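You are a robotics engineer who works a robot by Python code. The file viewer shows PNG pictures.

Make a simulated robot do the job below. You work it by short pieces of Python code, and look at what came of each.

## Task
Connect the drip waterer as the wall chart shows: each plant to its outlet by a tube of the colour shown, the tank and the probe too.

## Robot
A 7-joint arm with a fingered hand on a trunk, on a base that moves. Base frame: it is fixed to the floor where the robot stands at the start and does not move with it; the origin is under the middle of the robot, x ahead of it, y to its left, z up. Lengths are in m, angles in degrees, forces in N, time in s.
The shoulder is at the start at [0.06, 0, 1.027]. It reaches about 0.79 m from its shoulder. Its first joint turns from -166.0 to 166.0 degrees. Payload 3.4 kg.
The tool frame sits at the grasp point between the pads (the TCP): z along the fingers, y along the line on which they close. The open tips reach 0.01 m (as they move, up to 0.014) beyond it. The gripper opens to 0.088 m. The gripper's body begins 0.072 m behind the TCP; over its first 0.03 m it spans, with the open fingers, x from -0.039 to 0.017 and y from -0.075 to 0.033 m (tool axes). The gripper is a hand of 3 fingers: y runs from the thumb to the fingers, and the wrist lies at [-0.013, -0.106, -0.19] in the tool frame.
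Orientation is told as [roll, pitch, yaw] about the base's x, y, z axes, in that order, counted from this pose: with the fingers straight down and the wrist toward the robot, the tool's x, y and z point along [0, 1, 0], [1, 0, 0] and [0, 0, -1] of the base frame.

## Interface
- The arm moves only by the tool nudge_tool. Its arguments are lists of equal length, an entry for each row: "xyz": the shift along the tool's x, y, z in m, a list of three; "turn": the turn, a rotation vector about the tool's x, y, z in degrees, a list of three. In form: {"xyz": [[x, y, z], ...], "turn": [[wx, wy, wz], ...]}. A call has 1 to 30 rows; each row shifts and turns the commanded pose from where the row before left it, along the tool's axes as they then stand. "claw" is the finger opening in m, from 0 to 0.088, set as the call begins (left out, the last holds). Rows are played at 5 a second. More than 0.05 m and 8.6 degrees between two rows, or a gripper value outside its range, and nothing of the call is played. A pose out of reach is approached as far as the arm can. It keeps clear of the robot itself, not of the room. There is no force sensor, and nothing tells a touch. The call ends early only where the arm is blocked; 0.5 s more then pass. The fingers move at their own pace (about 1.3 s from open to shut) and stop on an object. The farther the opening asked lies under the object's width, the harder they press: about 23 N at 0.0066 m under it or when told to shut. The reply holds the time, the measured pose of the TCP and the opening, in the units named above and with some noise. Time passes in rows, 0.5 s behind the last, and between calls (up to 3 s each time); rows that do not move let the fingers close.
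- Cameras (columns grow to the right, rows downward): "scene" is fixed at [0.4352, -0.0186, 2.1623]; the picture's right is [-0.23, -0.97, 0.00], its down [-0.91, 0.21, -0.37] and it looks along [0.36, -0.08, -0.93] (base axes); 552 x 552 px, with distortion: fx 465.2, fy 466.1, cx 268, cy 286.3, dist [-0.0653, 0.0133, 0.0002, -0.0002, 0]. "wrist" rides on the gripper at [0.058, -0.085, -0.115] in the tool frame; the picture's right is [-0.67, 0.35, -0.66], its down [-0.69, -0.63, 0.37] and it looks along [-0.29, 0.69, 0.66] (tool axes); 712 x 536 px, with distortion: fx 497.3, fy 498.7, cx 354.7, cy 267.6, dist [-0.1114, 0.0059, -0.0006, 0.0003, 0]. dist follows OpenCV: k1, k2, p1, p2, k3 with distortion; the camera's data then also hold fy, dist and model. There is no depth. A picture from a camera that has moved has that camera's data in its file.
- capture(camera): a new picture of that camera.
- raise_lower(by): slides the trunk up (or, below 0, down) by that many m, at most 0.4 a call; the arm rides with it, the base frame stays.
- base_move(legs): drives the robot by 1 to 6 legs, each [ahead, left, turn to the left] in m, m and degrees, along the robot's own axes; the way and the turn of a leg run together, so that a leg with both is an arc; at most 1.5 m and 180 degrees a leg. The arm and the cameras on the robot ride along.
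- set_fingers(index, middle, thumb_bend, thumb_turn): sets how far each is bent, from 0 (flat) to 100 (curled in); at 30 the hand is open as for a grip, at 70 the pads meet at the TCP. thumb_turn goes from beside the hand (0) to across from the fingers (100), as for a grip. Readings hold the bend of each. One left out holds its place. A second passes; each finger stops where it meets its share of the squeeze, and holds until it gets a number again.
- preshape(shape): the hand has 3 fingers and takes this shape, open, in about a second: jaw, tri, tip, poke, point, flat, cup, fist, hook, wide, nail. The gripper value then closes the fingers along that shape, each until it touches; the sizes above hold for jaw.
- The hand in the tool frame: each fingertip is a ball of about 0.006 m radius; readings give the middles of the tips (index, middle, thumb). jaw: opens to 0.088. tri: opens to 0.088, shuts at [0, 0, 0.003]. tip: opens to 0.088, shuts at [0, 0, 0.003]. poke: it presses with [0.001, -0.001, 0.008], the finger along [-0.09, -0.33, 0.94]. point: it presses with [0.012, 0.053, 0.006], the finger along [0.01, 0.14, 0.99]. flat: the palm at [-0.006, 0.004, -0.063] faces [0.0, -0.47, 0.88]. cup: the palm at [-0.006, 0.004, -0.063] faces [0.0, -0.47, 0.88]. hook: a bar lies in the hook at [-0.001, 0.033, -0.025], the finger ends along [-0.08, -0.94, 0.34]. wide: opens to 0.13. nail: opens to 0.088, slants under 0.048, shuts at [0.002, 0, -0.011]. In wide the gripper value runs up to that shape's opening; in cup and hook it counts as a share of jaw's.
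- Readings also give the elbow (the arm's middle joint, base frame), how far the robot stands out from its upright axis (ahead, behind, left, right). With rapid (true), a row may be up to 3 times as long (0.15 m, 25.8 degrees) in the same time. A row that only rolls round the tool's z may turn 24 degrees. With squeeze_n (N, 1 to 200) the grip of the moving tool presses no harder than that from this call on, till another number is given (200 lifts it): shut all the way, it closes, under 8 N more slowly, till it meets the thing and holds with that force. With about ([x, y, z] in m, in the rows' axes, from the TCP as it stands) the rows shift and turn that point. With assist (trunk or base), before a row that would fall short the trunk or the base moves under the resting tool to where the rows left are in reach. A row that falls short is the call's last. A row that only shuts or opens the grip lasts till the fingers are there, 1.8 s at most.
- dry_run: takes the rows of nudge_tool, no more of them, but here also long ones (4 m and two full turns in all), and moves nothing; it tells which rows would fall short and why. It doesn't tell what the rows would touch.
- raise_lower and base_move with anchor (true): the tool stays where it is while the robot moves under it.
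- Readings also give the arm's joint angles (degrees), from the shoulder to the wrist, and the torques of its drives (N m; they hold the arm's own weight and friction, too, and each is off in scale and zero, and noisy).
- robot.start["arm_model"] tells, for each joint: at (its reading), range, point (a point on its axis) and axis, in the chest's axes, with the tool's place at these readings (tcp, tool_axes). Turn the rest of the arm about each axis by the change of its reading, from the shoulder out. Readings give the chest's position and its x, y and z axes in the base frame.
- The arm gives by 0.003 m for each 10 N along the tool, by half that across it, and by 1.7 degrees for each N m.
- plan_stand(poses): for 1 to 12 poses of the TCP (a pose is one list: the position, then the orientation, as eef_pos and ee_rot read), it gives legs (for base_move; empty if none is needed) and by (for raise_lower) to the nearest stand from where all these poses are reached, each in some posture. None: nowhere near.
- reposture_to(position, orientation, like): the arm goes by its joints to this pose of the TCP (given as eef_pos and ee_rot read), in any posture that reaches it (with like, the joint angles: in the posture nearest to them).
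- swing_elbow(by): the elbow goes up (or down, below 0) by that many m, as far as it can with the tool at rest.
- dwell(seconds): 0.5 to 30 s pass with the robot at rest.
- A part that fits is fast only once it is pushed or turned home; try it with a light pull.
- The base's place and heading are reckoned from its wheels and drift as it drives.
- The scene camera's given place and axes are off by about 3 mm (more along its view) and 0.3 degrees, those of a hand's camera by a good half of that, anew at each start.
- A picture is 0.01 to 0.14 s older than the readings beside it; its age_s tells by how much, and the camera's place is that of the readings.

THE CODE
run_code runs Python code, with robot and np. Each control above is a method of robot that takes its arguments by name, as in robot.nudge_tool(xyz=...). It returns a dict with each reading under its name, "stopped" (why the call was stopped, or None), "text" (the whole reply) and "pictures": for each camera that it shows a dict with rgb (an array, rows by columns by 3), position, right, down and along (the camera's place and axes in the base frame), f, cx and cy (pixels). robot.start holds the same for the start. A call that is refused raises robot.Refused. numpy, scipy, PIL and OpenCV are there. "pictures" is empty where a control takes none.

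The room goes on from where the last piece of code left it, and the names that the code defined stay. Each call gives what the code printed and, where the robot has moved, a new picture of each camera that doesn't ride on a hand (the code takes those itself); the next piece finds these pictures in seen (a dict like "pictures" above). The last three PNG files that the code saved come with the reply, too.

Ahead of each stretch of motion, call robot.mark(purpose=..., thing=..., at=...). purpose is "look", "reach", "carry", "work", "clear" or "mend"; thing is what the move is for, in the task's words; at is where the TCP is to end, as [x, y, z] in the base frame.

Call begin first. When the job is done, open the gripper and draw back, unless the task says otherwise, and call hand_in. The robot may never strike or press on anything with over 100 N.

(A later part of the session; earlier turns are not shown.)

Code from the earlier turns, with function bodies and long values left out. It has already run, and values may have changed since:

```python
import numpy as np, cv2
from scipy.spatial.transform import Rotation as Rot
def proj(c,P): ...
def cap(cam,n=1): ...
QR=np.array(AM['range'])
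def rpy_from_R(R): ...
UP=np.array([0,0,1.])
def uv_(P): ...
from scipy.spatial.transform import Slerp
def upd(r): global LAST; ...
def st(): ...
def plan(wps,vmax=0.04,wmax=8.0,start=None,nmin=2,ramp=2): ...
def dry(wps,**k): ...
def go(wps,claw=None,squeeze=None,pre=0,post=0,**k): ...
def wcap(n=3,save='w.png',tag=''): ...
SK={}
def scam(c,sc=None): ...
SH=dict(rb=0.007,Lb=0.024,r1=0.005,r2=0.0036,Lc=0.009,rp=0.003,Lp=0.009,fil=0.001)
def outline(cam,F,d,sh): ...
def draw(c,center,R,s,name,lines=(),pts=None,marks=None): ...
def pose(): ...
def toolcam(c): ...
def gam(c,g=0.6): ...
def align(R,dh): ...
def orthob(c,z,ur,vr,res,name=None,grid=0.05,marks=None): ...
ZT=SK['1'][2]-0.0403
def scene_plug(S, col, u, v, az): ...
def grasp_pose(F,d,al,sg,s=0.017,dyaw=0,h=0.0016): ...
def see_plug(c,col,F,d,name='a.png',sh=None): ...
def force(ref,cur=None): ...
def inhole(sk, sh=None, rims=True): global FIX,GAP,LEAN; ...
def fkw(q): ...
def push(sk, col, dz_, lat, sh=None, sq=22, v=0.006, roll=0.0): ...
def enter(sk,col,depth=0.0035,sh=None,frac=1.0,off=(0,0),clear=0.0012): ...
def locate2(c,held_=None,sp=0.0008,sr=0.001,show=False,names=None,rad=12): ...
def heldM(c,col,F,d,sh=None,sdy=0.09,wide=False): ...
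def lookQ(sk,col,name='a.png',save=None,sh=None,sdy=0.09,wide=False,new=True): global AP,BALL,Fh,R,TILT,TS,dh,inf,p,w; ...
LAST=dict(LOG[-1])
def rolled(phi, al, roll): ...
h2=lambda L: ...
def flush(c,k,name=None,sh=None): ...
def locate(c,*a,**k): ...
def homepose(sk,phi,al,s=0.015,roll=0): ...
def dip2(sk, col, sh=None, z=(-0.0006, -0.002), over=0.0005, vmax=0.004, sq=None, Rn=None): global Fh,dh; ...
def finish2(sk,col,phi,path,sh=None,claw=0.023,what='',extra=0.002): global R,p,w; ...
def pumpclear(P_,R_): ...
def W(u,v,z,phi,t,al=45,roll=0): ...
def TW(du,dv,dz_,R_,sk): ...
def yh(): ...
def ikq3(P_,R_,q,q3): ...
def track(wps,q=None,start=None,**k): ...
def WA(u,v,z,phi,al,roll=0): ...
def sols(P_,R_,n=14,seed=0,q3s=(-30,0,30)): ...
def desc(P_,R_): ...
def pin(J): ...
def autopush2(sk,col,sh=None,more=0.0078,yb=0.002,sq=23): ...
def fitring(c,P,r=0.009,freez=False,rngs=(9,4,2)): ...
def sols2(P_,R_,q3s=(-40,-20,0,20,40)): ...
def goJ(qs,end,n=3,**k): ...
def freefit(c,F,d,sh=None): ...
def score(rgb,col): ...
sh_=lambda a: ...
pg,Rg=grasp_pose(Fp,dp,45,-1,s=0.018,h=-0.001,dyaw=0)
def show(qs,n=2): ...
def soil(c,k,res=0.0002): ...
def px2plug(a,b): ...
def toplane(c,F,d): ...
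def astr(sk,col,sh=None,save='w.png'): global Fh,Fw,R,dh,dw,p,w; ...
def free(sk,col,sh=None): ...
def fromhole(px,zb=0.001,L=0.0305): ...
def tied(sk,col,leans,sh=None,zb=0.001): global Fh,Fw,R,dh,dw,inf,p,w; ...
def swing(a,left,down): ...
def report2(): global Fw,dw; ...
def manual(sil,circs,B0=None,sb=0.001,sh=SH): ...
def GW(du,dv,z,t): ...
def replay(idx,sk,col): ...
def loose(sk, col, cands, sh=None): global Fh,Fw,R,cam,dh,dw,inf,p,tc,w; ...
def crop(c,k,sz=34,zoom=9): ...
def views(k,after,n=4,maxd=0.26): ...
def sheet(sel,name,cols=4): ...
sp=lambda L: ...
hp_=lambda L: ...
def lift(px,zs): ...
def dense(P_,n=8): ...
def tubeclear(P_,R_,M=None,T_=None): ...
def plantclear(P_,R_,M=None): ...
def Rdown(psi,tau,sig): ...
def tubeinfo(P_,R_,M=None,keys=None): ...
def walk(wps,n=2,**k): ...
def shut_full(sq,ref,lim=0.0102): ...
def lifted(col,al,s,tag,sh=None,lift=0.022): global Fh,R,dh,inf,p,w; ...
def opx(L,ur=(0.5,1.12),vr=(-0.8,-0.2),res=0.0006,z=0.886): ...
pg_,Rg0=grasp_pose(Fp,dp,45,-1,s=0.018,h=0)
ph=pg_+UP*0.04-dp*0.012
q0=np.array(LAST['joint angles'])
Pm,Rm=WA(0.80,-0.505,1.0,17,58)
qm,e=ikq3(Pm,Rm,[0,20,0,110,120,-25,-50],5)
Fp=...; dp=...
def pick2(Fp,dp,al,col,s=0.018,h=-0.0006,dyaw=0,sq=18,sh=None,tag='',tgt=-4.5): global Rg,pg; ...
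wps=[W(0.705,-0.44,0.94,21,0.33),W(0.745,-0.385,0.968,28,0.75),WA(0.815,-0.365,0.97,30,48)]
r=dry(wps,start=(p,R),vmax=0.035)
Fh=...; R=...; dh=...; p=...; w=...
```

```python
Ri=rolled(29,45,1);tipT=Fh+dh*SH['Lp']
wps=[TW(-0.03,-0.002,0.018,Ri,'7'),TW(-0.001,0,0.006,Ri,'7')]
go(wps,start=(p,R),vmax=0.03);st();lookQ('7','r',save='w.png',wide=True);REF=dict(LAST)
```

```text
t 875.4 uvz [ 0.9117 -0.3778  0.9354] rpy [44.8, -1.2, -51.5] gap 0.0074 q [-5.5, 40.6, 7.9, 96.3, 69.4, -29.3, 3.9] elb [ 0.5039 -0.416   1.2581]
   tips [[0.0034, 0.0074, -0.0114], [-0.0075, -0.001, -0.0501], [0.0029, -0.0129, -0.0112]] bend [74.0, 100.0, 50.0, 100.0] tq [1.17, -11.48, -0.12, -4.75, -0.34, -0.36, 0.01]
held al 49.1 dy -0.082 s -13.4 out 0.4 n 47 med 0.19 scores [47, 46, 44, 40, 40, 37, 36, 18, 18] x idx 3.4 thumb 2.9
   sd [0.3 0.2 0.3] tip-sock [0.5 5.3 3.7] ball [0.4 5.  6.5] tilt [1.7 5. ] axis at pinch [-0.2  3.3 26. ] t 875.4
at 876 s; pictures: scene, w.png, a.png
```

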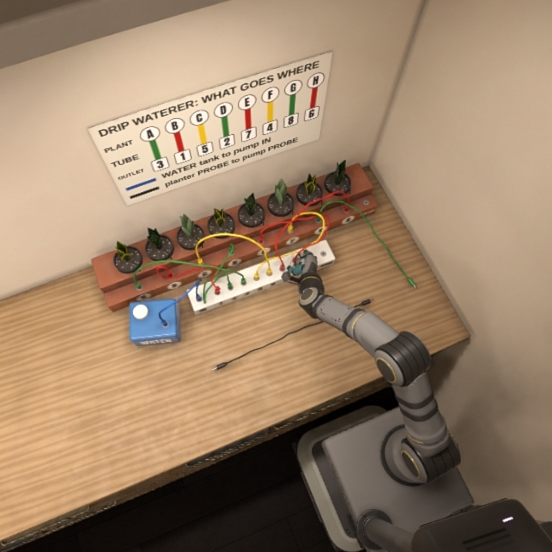

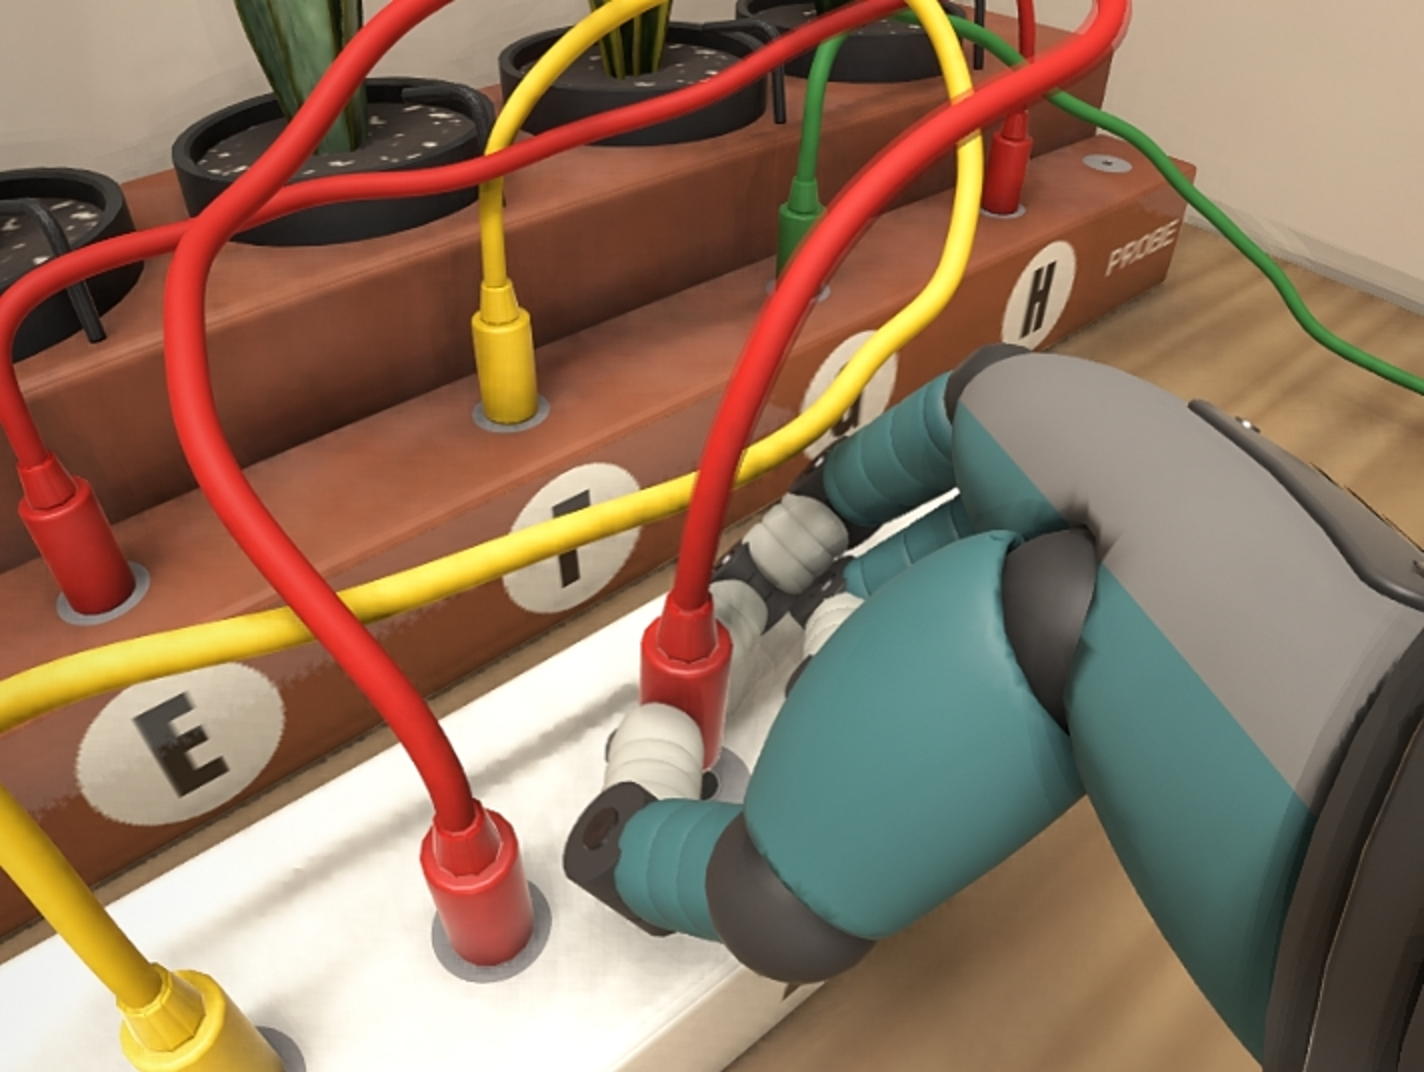

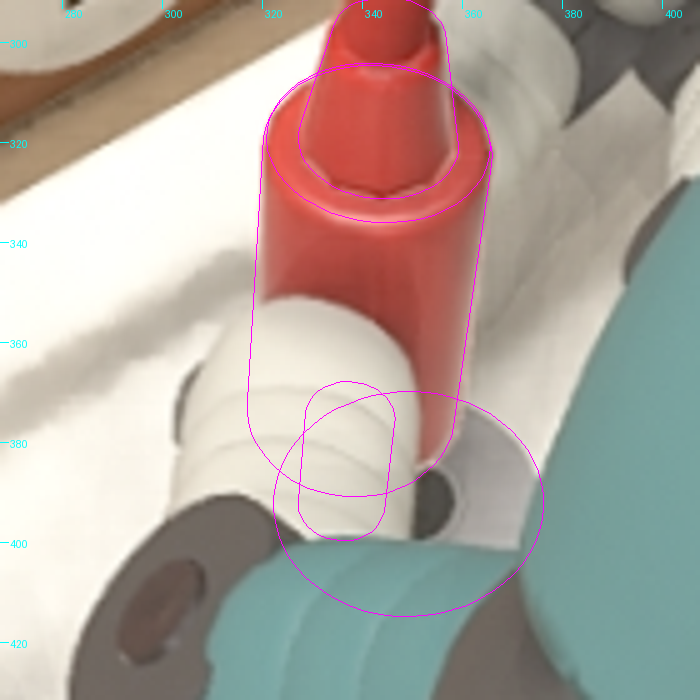

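```python
import inspect
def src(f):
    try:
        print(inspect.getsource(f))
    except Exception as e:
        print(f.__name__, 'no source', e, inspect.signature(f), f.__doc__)
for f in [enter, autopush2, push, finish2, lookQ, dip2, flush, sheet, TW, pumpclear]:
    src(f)
st()
```

```text
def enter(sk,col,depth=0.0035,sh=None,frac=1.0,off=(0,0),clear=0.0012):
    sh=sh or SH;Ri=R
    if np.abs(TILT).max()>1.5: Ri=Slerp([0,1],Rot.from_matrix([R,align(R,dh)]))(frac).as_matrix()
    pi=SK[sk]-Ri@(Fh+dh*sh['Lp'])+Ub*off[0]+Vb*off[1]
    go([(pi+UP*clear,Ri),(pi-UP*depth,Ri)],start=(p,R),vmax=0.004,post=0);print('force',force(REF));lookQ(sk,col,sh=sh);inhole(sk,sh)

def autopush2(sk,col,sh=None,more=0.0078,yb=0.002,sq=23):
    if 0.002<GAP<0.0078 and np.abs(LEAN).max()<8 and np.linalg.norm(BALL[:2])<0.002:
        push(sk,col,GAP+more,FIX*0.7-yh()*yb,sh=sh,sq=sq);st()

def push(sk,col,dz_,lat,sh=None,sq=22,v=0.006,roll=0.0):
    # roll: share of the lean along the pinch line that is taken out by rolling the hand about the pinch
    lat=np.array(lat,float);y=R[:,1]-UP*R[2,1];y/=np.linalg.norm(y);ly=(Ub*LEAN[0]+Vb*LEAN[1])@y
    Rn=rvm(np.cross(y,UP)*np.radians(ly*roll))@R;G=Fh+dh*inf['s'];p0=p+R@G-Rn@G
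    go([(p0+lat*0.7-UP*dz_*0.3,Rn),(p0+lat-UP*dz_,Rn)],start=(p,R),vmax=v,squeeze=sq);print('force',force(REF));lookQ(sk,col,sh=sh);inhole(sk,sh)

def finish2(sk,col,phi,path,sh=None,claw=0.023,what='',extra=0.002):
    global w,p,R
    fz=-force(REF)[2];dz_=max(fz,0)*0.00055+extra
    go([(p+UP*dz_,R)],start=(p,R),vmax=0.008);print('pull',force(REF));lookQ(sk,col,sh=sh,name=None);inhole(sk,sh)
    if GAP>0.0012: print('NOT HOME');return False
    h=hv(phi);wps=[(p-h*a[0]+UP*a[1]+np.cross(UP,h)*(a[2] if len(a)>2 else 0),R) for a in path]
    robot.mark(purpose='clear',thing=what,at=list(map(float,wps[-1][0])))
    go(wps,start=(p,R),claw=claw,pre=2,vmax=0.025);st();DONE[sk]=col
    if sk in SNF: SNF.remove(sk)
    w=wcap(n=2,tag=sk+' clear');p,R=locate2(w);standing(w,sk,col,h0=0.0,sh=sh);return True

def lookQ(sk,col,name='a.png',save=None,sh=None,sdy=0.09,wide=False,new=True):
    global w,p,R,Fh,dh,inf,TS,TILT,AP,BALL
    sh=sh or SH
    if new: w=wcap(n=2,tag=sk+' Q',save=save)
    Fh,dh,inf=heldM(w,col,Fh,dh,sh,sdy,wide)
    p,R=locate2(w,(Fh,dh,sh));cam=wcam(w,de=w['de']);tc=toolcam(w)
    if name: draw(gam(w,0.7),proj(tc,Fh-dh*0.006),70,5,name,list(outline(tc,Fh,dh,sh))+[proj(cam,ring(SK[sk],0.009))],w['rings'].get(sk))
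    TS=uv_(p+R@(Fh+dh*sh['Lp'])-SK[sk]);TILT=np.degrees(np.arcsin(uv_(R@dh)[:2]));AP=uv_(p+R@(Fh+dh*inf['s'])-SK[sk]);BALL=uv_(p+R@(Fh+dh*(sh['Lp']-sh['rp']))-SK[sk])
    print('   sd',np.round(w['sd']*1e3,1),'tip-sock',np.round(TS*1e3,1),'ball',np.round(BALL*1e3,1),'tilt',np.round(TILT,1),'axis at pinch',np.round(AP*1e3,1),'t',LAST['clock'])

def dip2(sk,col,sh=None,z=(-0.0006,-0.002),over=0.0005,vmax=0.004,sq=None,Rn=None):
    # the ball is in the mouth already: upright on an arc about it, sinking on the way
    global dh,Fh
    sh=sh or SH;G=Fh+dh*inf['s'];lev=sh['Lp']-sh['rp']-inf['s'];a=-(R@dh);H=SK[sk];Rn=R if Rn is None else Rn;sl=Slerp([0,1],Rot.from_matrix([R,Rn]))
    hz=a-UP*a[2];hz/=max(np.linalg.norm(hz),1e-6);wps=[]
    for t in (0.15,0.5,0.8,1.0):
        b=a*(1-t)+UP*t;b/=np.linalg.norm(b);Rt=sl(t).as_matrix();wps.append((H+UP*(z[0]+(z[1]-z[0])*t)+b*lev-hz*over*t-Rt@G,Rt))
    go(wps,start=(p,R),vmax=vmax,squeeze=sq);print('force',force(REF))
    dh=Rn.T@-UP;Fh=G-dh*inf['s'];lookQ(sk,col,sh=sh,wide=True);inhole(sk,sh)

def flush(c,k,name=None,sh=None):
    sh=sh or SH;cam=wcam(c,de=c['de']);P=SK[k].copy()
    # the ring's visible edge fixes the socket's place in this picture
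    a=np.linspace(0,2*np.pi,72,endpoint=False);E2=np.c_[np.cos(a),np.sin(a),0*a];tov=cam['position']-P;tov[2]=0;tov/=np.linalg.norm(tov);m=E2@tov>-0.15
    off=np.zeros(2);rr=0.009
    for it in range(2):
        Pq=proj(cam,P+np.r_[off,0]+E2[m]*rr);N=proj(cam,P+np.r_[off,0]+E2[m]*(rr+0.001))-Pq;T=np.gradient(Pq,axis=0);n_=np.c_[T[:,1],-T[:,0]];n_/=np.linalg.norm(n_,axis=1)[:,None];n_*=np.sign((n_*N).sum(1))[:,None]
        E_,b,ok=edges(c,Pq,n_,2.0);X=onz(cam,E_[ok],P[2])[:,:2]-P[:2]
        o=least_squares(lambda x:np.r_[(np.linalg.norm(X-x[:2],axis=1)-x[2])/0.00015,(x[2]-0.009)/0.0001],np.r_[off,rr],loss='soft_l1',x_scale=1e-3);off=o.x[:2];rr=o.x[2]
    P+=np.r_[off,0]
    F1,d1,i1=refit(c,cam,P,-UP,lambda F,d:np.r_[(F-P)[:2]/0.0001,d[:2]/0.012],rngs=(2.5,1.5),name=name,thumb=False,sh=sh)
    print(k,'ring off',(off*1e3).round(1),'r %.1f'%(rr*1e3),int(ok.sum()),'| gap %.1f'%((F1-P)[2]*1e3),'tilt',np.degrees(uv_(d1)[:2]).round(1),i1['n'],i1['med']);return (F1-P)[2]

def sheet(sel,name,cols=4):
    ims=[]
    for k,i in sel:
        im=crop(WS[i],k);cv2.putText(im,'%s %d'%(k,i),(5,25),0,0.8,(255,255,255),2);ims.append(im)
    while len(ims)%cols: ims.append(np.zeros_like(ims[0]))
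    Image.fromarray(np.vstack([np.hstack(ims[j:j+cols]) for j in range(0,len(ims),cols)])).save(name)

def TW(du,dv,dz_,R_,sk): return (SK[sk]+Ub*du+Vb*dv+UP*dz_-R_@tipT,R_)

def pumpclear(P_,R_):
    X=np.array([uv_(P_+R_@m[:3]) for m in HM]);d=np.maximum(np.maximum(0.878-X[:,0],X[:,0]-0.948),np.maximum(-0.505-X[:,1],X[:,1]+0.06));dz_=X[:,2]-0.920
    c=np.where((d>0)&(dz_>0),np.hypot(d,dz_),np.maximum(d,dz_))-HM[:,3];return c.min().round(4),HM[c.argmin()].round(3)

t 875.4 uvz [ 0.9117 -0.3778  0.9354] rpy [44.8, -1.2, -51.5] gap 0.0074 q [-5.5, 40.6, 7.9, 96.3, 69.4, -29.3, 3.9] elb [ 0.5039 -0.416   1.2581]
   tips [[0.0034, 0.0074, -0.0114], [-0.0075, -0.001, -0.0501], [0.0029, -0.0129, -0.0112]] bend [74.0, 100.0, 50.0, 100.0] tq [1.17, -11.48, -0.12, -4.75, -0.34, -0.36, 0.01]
at 876 s; pictures: none, as the robot has not moved
```

View /tmp/w.png

```text
The path /tmp/w.png does not exist. Please provide a valid path.
```

```python
lookQ('7','r',save='w.png');print(force(REF));import os;print(os.getcwd())
```

```text
held al 48.6 dy -0.066 s -13.2 out 0.3 n 56 med 0.21 scores [53, 47, 46, 45, 43, 17] x idx 3.4 thumb 2.9
   sd [0.3 0.2 0.3] tip-sock [0.4 4.8 3.9] ball [0.4 4.6 6.7] tilt [1.7 3.9] axis at pinch [-0.2  3.3 26. ] t 875.4
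[0. 0. 0.]
/workdir/runs/start0
at 876 s; pictures: w.png, a.png
```

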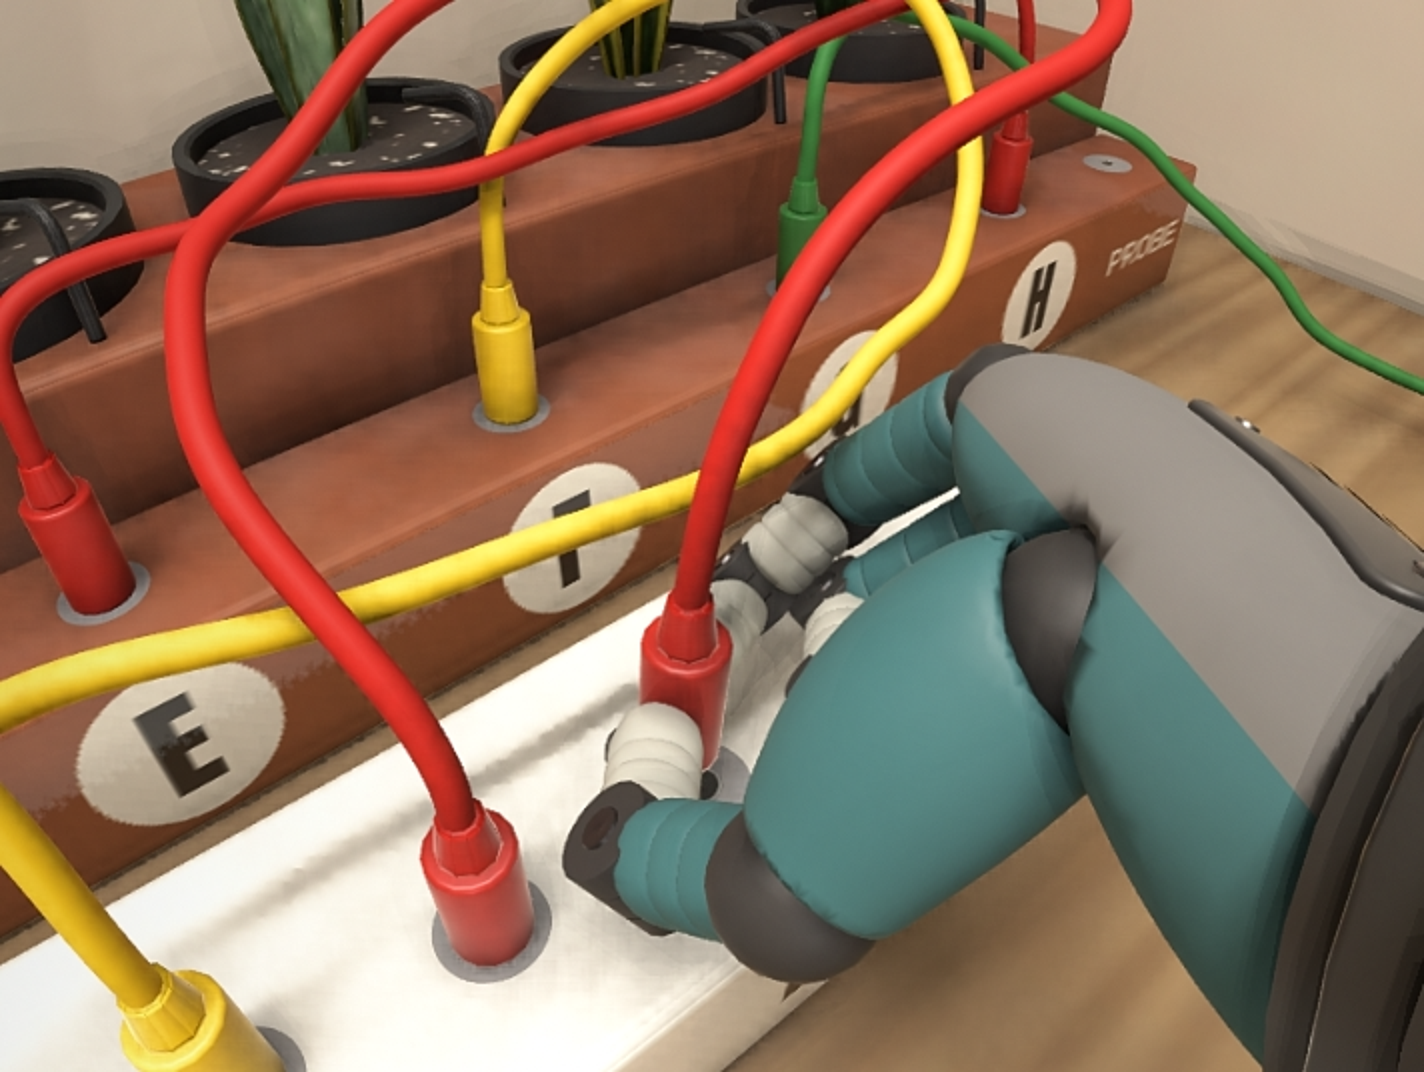

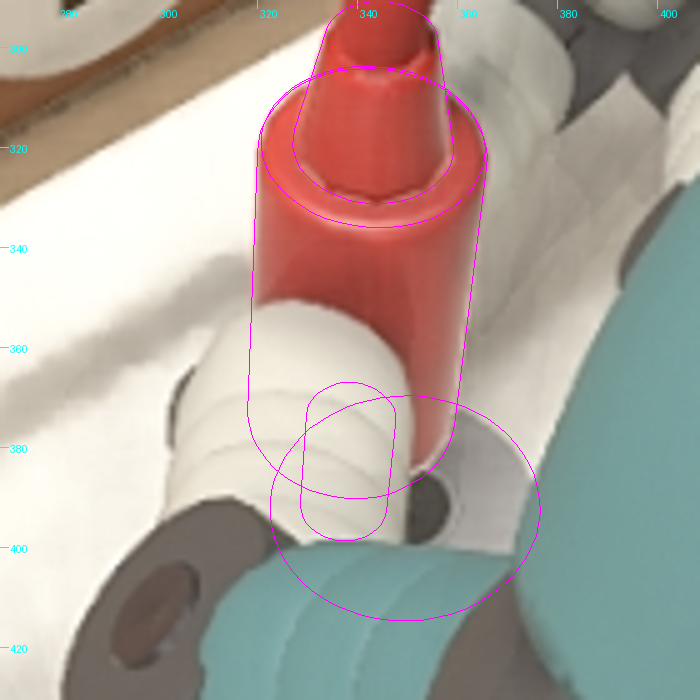

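```python
Ri=align(R,dh);ph=SK['7']-Ri@Fh;print(pumpclear(ph,Ri),desc(ph,Ri))
Ri=Slerp([0,1],Rot.from_matrix([R,align(R,dh)]))(0.7).as_matrix();ph=SK['7']-Ri@Fh;print(pumpclear(ph,Ri),desc(ph,Ri))
robot.mark(purpose='work',thing='red tube plug into outlet 7',at=list(map(float,ph)))
enter('7','r',depth=0.004,clear=0.002,frac=0.7)
```

```text
(np.float64(0.0055), array([ 0.002, -0.015, -0.011,  0.006])) pos [ 0.907 -0.384  0.933] phi 29 roll 4 plugdown 90 cam [ 0.838 -0.317  1.042] tank 0.303 pump 0.005
(np.float64(0.0057), array([ 0.002, -0.015, -0.011,  0.006])) pos [ 0.907 -0.384  0.933] phi 29 roll 3 plugdown 89 cam [ 0.837 -0.319  1.042] tank 0.306 pump 0.006
force [-2.  -0.7 -2.3]
held al 52.0 dy -0.088 s -12.6 out 0.1 n 49 med 0.24 scores [40, 39, 38, 34, 33, 15] x idx 3.4 thumb 3.5
   sd [0.2 0.2 0.3] tip-sock [ 1.1  0.3 -0.7] ball [0.9 0.1 2.1] tilt [2.9 4. ] axis at pinch [-0.1 -1.2 20.8] t 877.2
   in hole: gap 8.3 lean [-1.8 -3.6] fix [0.8 1.5] {'n': 46, 'med': 0.18, 'dl': np.float64(-0.1)}
at 877 s; pictures: scene, a.png
```

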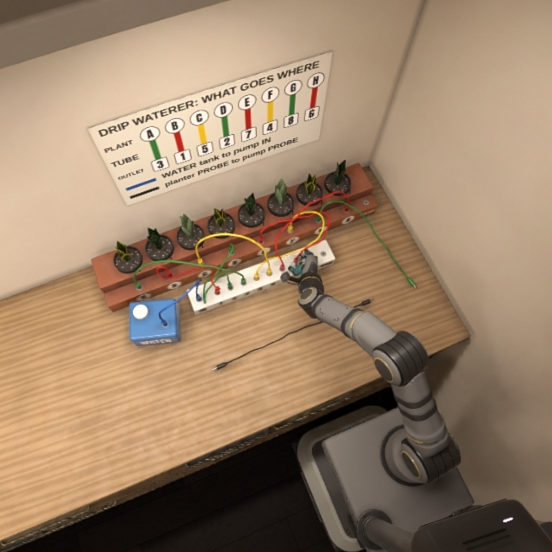

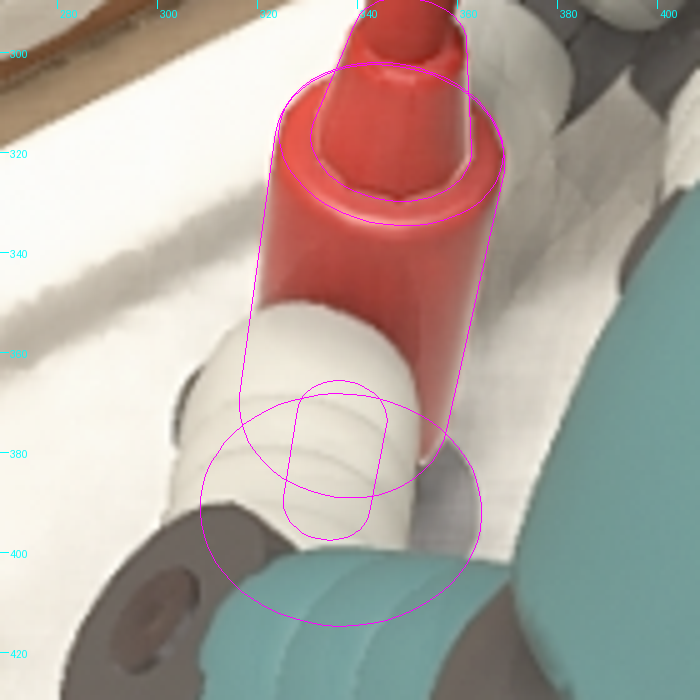

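```python
Ri=Slerp([0,1],Rot.from_matrix([R,align(R,dh)]))(0.4).as_matrix();tipT=Fh+dh*SH['Lp']
go([TW(-0.0002,0,0.0012,Ri,'7')],start=(p,R),vmax=0.004);print(force(REF));lookQ('7','r')
```

```text
[-3.7 -2.4  3.1]
held al 50.6 dy -0.138 s -12.3 out -0.2 n 53 med 0.24 scores [43, 42, 42, 41, 40, 38] x idx 3.0 thumb 3.5
   sd [0.2 0.2 0.3] tip-sock [-0.3  1.  -1. ] ball [-0.3  0.8  1.8] tilt [-0.9  4.5] axis at pinch [-0.  -0.7 20.2] t 878.1
at 878 s; pictures: scene, a.png
```

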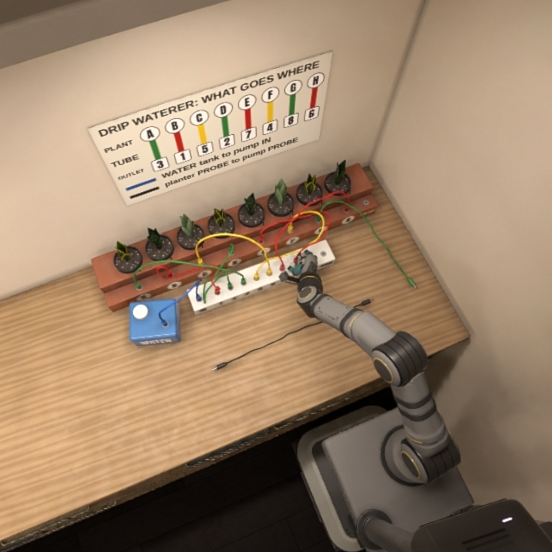

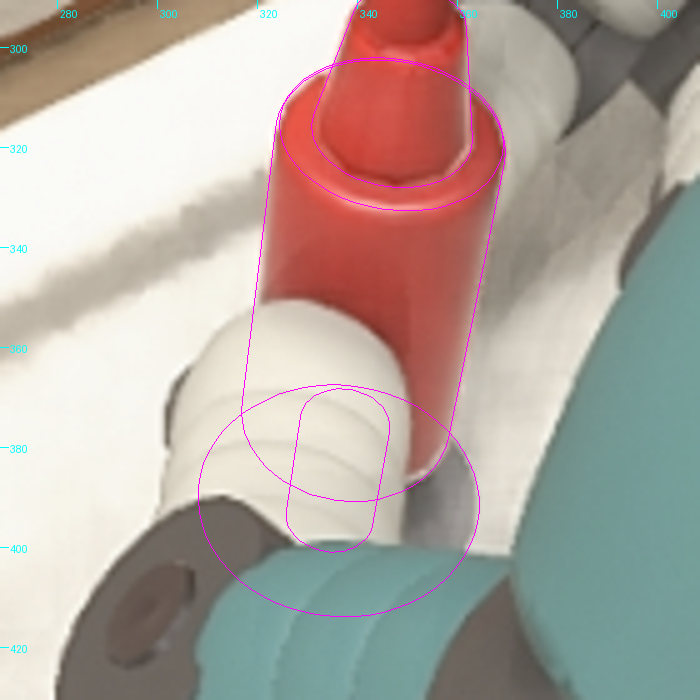

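```python
enter('7','r',depth=0.0035,clear=0.0003,frac=0.7,off=(0.0001,-0.0003))
```

```text
force [-0.3 -3.8 -1.8]
held al 50.8 dy -0.159 s -11.8 out -0.7 n 57 med 0.27 scores [46, 45, 43, 43, 43, 42] x idx 3.0 thumb 4.2
   sd [0.2 0.2 0.3] tip-sock [-0.5  0.8 -1.7] ball [-0.4  0.7  1.1] tilt [-0.5  2.4] axis at pinch [-0.3 -0.1 19.1] t 879.1
   in hole: gap 6.5 lean [ 0.7 -2.4] fix [-0.3  0.9] {'n': 63, 'med': 0.25, 'dl': np.float64(-0.08)}
at 879 s; pictures: scene, a.png
```

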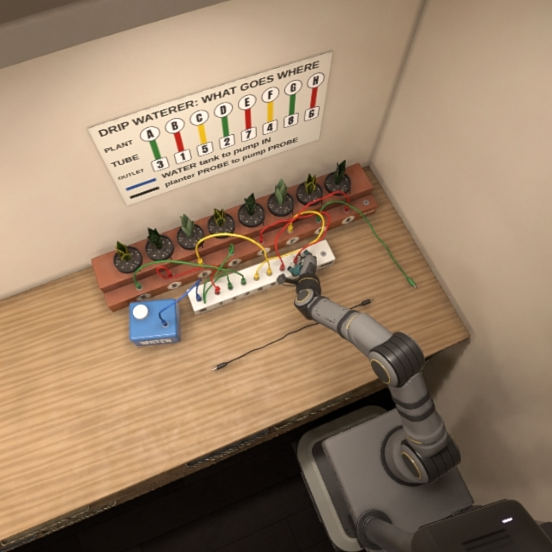

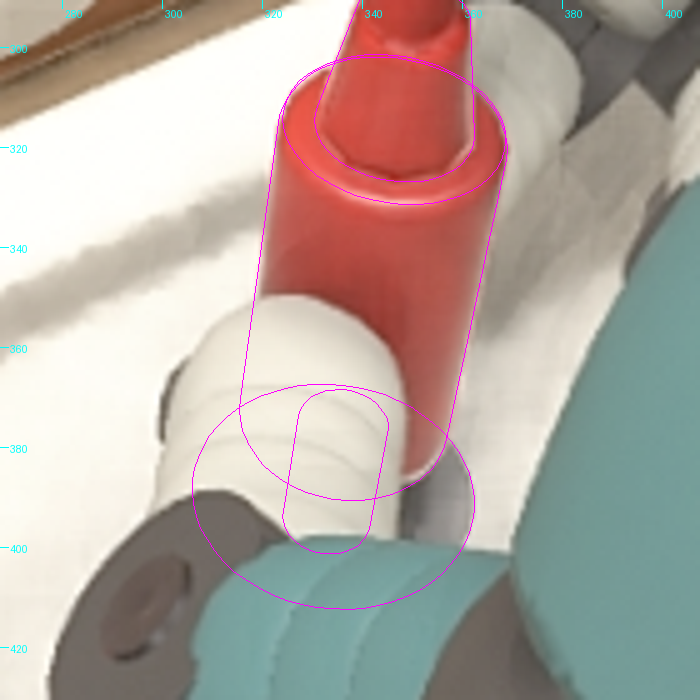

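```python
push('7','r',0.006,FIX*0.5-yh()*0.0008,sq=22);st()
```

```text
force [-2.8 -3.8 -6.3]
held al 50.1 dy -0.137 s -12.0 out -0.6 n 55 med 0.22 scores [51, 50, 48, 48, 46, 14] x idx 3.0 thumb 4.3
   sd [0.2 0.2 0.3] tip-sock [-0.4  0.5 -4.6] ball [-0.3  0.4 -1.8] tilt [-0.4  0.8] axis at pinch [-0.2  0.2 16.4] t 880.2
   in hole: gap 3.9 lean [ 0.4 -0.8] fix [-0.1  0.3] {'n': 63, 'med': 0.23, 'dl': np.float64(-0.09)}
t 880.2 uvz [ 0.9119 -0.383   0.9265] rpy [40.1, -7.0, -51.4] gap 0.0066 q [-8.2, 43.0, 6.3, 94.3, 72.7, -33.7, -3.4] elb [ 0.5104 -0.4061  1.2544]
   tips [[0.003, 0.0071, -0.0105], [-0.0075, -0.001, -0.0501], [0.0043, -0.0125, -0.0119]] bend [75.0, 100.0, 50.0, 100.0] tq [3.92, -7.68, -2.19, -0.8, 0.25, -0.38, -0.22]
at 880 s; pictures: scene, a.png
```

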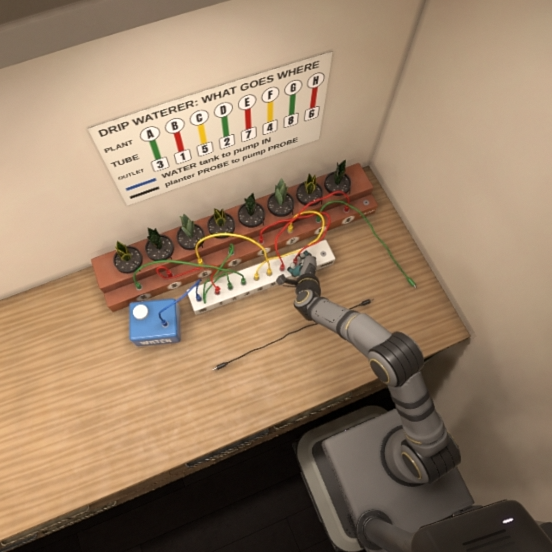

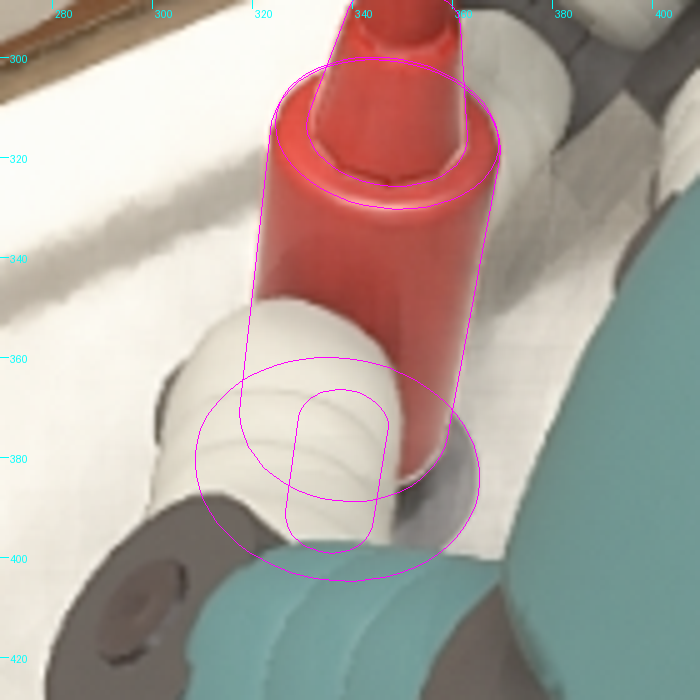

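```python
print(pumpclear(p-UP*0.004,R));push('7','r',0.0075,FIX*0.7,sq=24);st()
```

```text
(np.float64(0.0037), array([ 0.002, -0.035, -0.016,  0.008]))
force [-1.9 -3.8 -8.7]
held al 50.3 dy -0.148 s -11.6 out -0.4 n 55 med 0.13 scores [50, 45, 44, 42, 42, 42] x idx 3.0 thumb 4.3
   sd [0.2 0.1 0.3] tip-sock [ -0.7   0.7 -10.1] ball [-0.7  0.6 -7.3] tilt [-0.4  1.5] axis at pinch [-0.6  0.1 10.5] t 881.2
   in hole: gap -1.5 lean [-0.1 -1.3] fix [0.  0.3] {'n': 58, 'med': 0.2, 'dl': np.float64(-0.03)}
t 881.2 uvz [ 0.9106 -0.3831  0.9209] rpy [40.1, -7.0, -51.4] gap 0.0066 q [-8.3, 43.8, 6.2, 94.2, 71.5, -34.0, -2.0] elb [ 0.5127 -0.4064  1.2509]
   tips [[0.003, 0.0071, -0.0105], [-0.0075, -0.001, -0.0501], [0.0043, -0.0125, -0.0119]] bend [75.0, 100.0, 50.0, 100.0] tq [3.17, -5.73, -1.97, -0.39, 0.41, -0.22, -0.25]
at 881 s; pictures: scene, a.png
```

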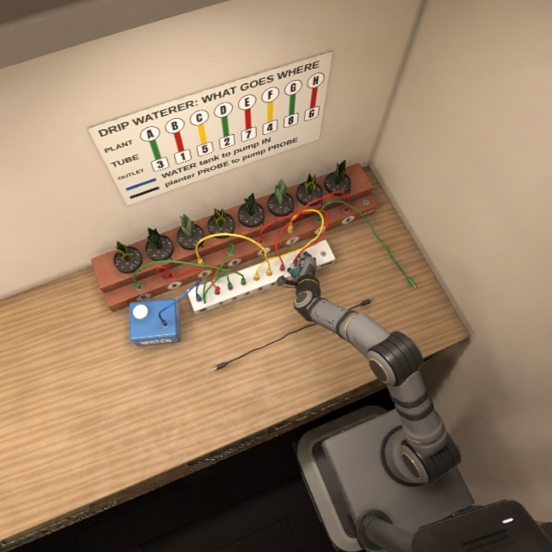

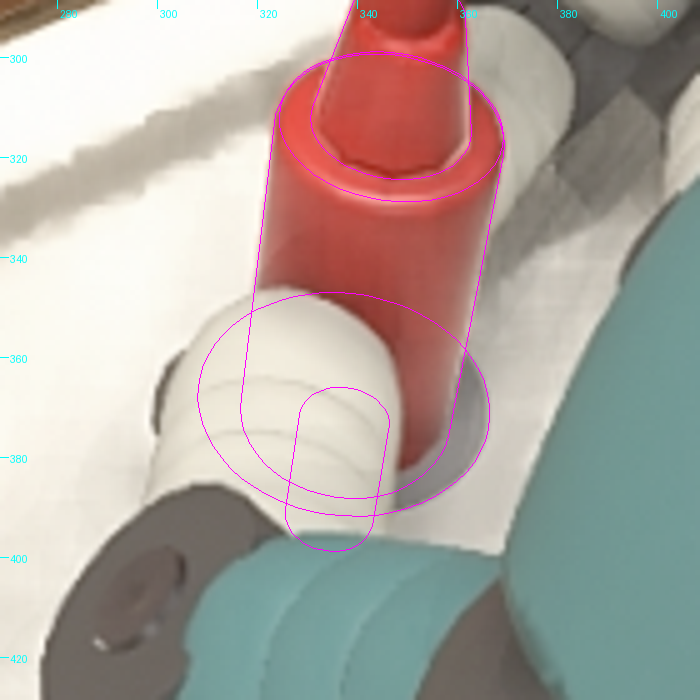

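```python
ok=finish2('7','r',29,[(0.02,0.004,0),(0.05,0.018,0),(0.085,0.04,0)],claw=0.018,what='red tube plug in outlet 7')
if ok:
    for k in ['7','6','4']:
        try: flush(w,k,name='f.png' if k=='7' else None)
        except Exception as e: print(k,e)
```

```text
pull [-6.4 -3.7  0.8]
held al 51.9 dy -0.119 s -11.7 out -0.3 n 56 med 0.27 scores [47, 46, 44, 43, 42, 42] x idx 3.0 thumb 4.3
   sd [0.1 0.1 0.2] tip-sock [ 0.1  0.5 -9.5] ball [ 0.1  0.5 -6.7] tilt [1.5 0.7] axis at pinch [-0.4  0.2 11.2] t 882.0
   in hole: gap -0.7 lean [-1.6 -0.5] fix [0.4 0.1] {'n': 53, 'med': 0.25, 'dl': np.float64(-0.11)}
t 884.8 uvz [ 0.8347 -0.4249  0.9613] rpy [39.9, -6.9, -51.2] gap 0.0181 q [-4.4, 24.2, 5.3, 117.7, 62.6, -31.9, 6.9] elb [ 0.448  -0.4223  1.3081]
   tips [[0.0017, 0.0148, -0.0106], [-0.0082, -0.0022, -0.0401], [0.0021, -0.0166, -0.012]] bend [72.0, 93.0, 50.0, 100.0] tq [1.25, -9.8, -0.47, -3.72, -0.12, -0.37, -0.02]
standing: gap -0.1 tilt [4.8 0. ] rear [-1.9 -0.2 24.2] 82 0.24 [0.45 0.05 0.43 0.7  0.54]
7 ring off [-0.1  0. ] r 8.9 40 | gap -0.3 tilt [0.4 1. ] 64 0.29
6 ring off [-0.  0.] r 9.0 40 | gap 0.1 tilt [ 0.1 -1.2] 46 0.15
4 OpenCV(4.12.0) /io/opencv/modules/calib3d/src/undistort.dispatch.cpp:347: error: (-215:Assertion failed) CV_IS_MAT(_src) && CV_IS_MAT(_dst) && (_src->rows == 1 || _src->cols == 1) && (_dst->rows == 1 || _dst->cols == 1) && _src->cols + _src->rows - 1 == _dst->rows + _dst->cols - 1 && (CV_MAT_TYPE(_src->type) == CV_32FC2 || CV_MAT_TYPE(_src->type) == CV_64FC2) && (CV_MAT_TYPE(_dst->type) == CV_32FC2 || CV_MAT_TYPE(_dst->type) == CV_64FC2) in function 'cvUndistortPointsInternal'
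at 885 s; pictures: scene, w.png, a.png, f.png
```

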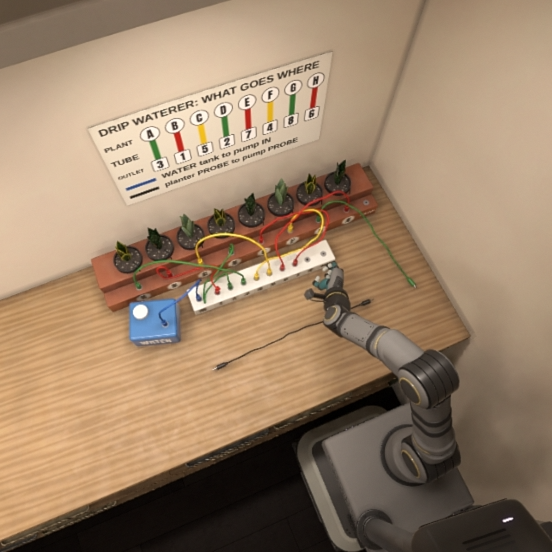

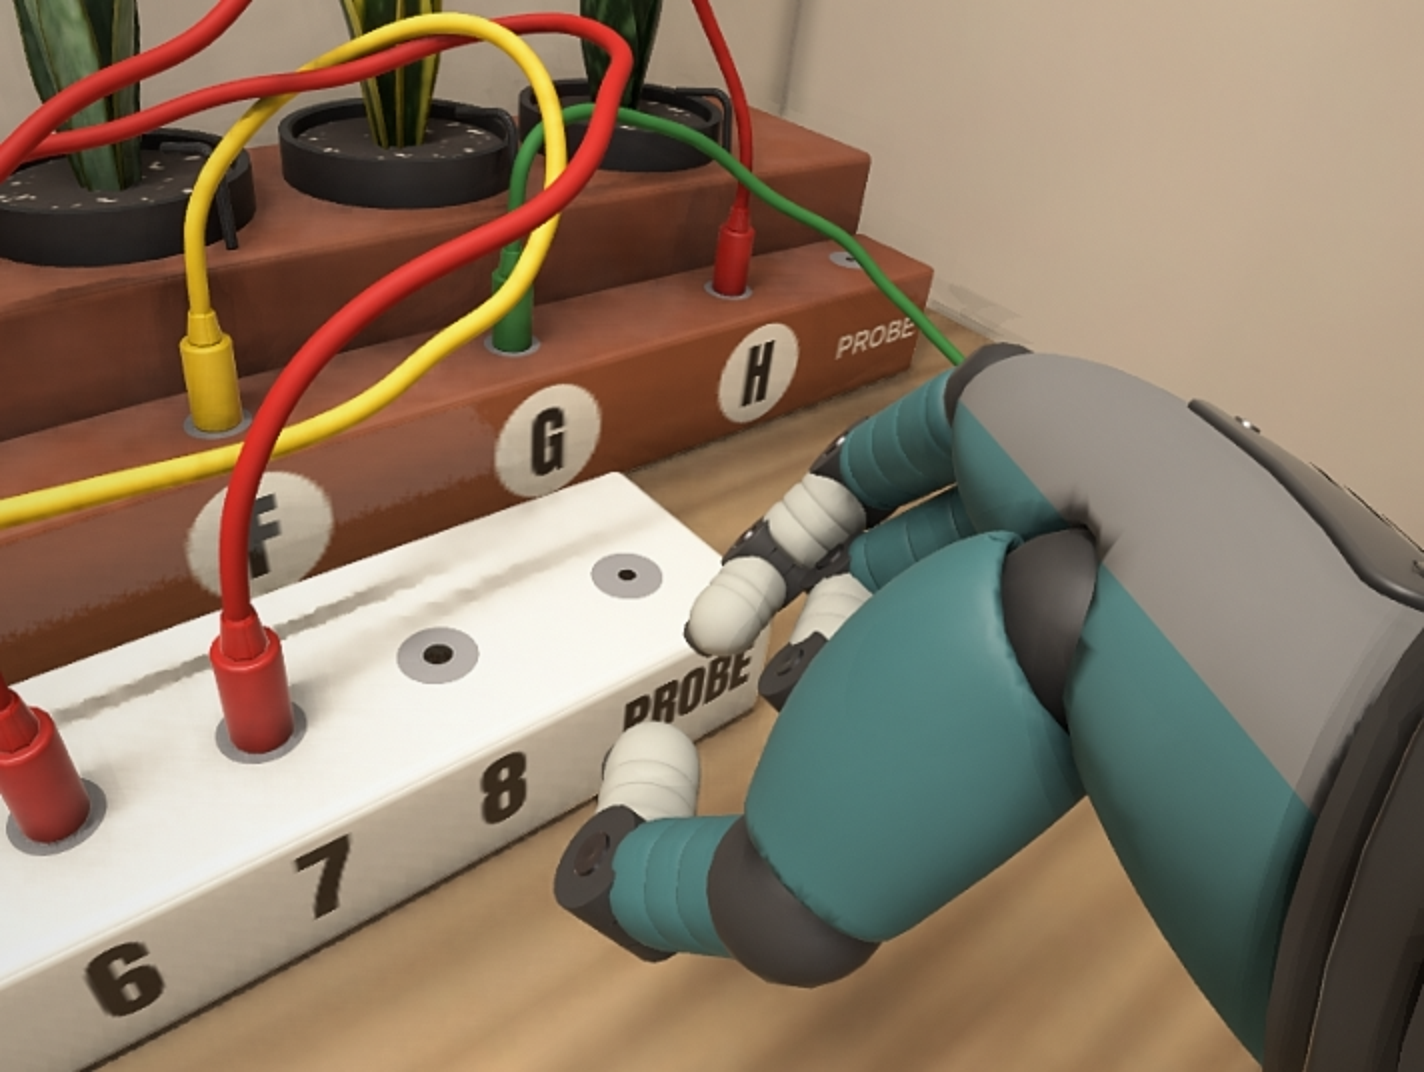

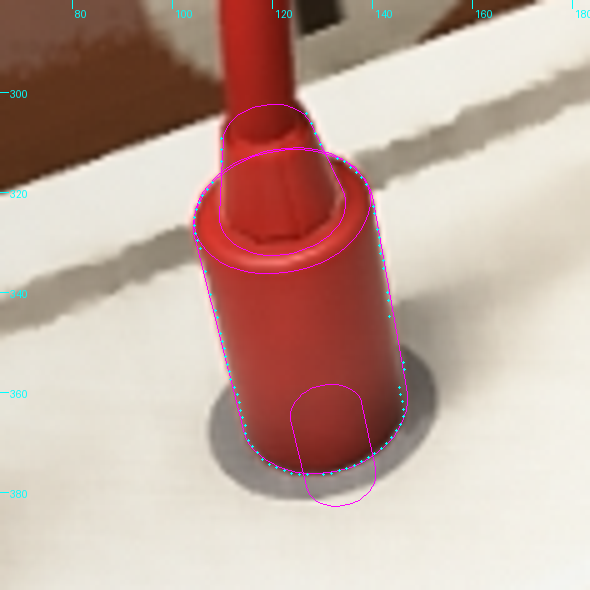

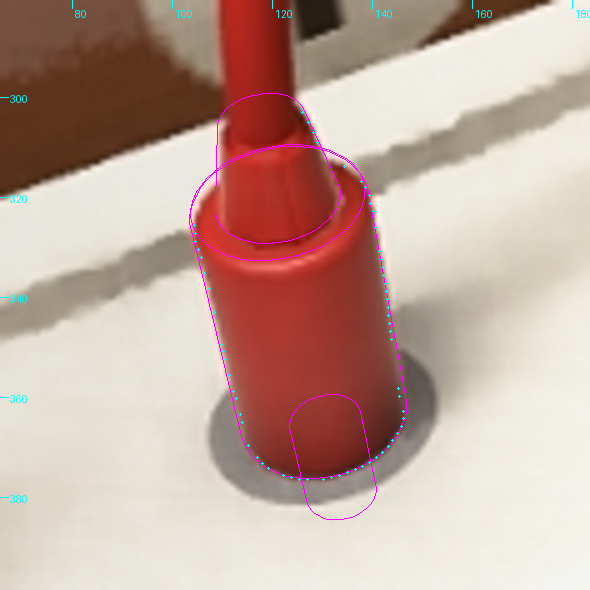

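```python
S=scam(cap('scene',6));orthob(S,ZT+0.006,(0.55,1.15),(-0.8,0.0),0.0007,'o.png')
Fp,dp=scene_plug(S,'g',0.733,-0.688,-170)
for al in (45,35):
  for dy in (0,15,-15):
    pg,Rg=grasp_pose(Fp,dp,al,-1,s=0.018,dyaw=dy,h=0);print(al,dy,uv_(pg),'wrist',uv_(pg+Rg@np.array([-0.013,-0.106,-0.19])),'cam',uv_(pg+Rg@np.array([0.058,-0.085,-0.115])))
    for q3 in (-40,-20,0,20,40):
        q,e=ikq3(pg,Rg,[-20,35,0,100,140,-95,-90],q3);print('   ',q.round().astype(int),round(e,2))
print(QR)
```

```text
plug [ 0.735  -0.6878  0.8862] az -168
45 0 [ 0.7313 -0.6886  0.8796] wrist [ 0.8322 -0.5593  1.0232] cam [ 0.8337 -0.5804  0.9199]
    [  -6   74  -40   54  165  -77 -127] 0.0
    [   3   69  -20   54  146  -80 -119] 0.0
    [  13   67    0   54  128  -86 -114] 0.0
    [  22   69   20   54  111  -92 -110] 0.0
    [  31   74   40   54   93 -100 -108] 0.0
45 15 [ 0.7321 -0.6909  0.8796] wrist [ 0.7961 -0.5399  1.0232] cam [ 0.803  -0.5599  0.9199]
    [ -13   65  -40   73  157  -58 -128] 0.0
    [  -1   59  -20   73  137  -64 -119] 0.0
    [  11   57    0   73  120  -71 -112] 0.0
    [  24   59   20   73  104  -80 -109] 0.0
    [  36   65   40   73   88  -90 -108] 0.0
45 -15 [ 0.7311 -0.6861  0.8796] wrist [ 0.862  -0.5873  1.0232] cam [ 0.858  -0.6082  0.9199]
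    [  10   91  -40   14  171 -105 -124] 0.21
    [  12   89  -20   14  152 -106 -122] 0.2
    [  15   89    0   14  132 -107 -120] 0.2
    [  17   89   20   14  113 -109 -119] 0.2
    [  20   91   40   14   93 -111 -118] 0.2
35 0 [ 0.7325 -0.6883  0.8781] wrist [ 0.8072 -0.5645  1.0412] cam [ 0.8263 -0.582   0.939 ]
    [  -9   66  -40   67  167  -65 -122] 0.0
    [   2   60  -20   67  147  -69 -112] 0.0
    [  14   59    0   67  130  -75 -105] 0.0
    [  26   60   20   67  114  -82 -101] 0.0
    [ 36  66  40  67  97 -91 -98] 0.0
35 15 [ 0.7332 -0.6903  0.8781] wrist [ 0.7733 -0.5514  1.0412] cam [ 0.7963 -0.5633  0.939 ]
    [ -13   59  -40   81  159  -49 -125] 0.0
    [  -1   53  -20   81  138  -54 -114] 0.0
    [  13   51    0   81  121  -62 -107] 0.0
    [  27   53   20   81  107  -70 -102] 0.0
    [  40   59   40   81   92  -81 -101] 0.0
35 -15 [ 0.7324 -0.6862  0.8781] wrist [ 0.8365 -0.5859  1.0412] cam [ 0.8505 -0.6077  0.939 ]
    [  -1   74  -40   49  173  -83 -117] 0.0
    [   7   70  -20   49  154  -85 -109] 0.0
    [  15   68    0   49  137  -89 -104] 0.0
    [ 24  70  20  49 119 -95 -99] 0.0
    [  32   74   40   49  101 -102  -97] 0.0
[[-164.  164.]
 [ -84.  118.]
 [-147.  147.]
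 [   2.  147.]
 [-164.  164.]
 [-115.  115.]
 [-172.  172.]]
at 885 s; pictures: o.png
```

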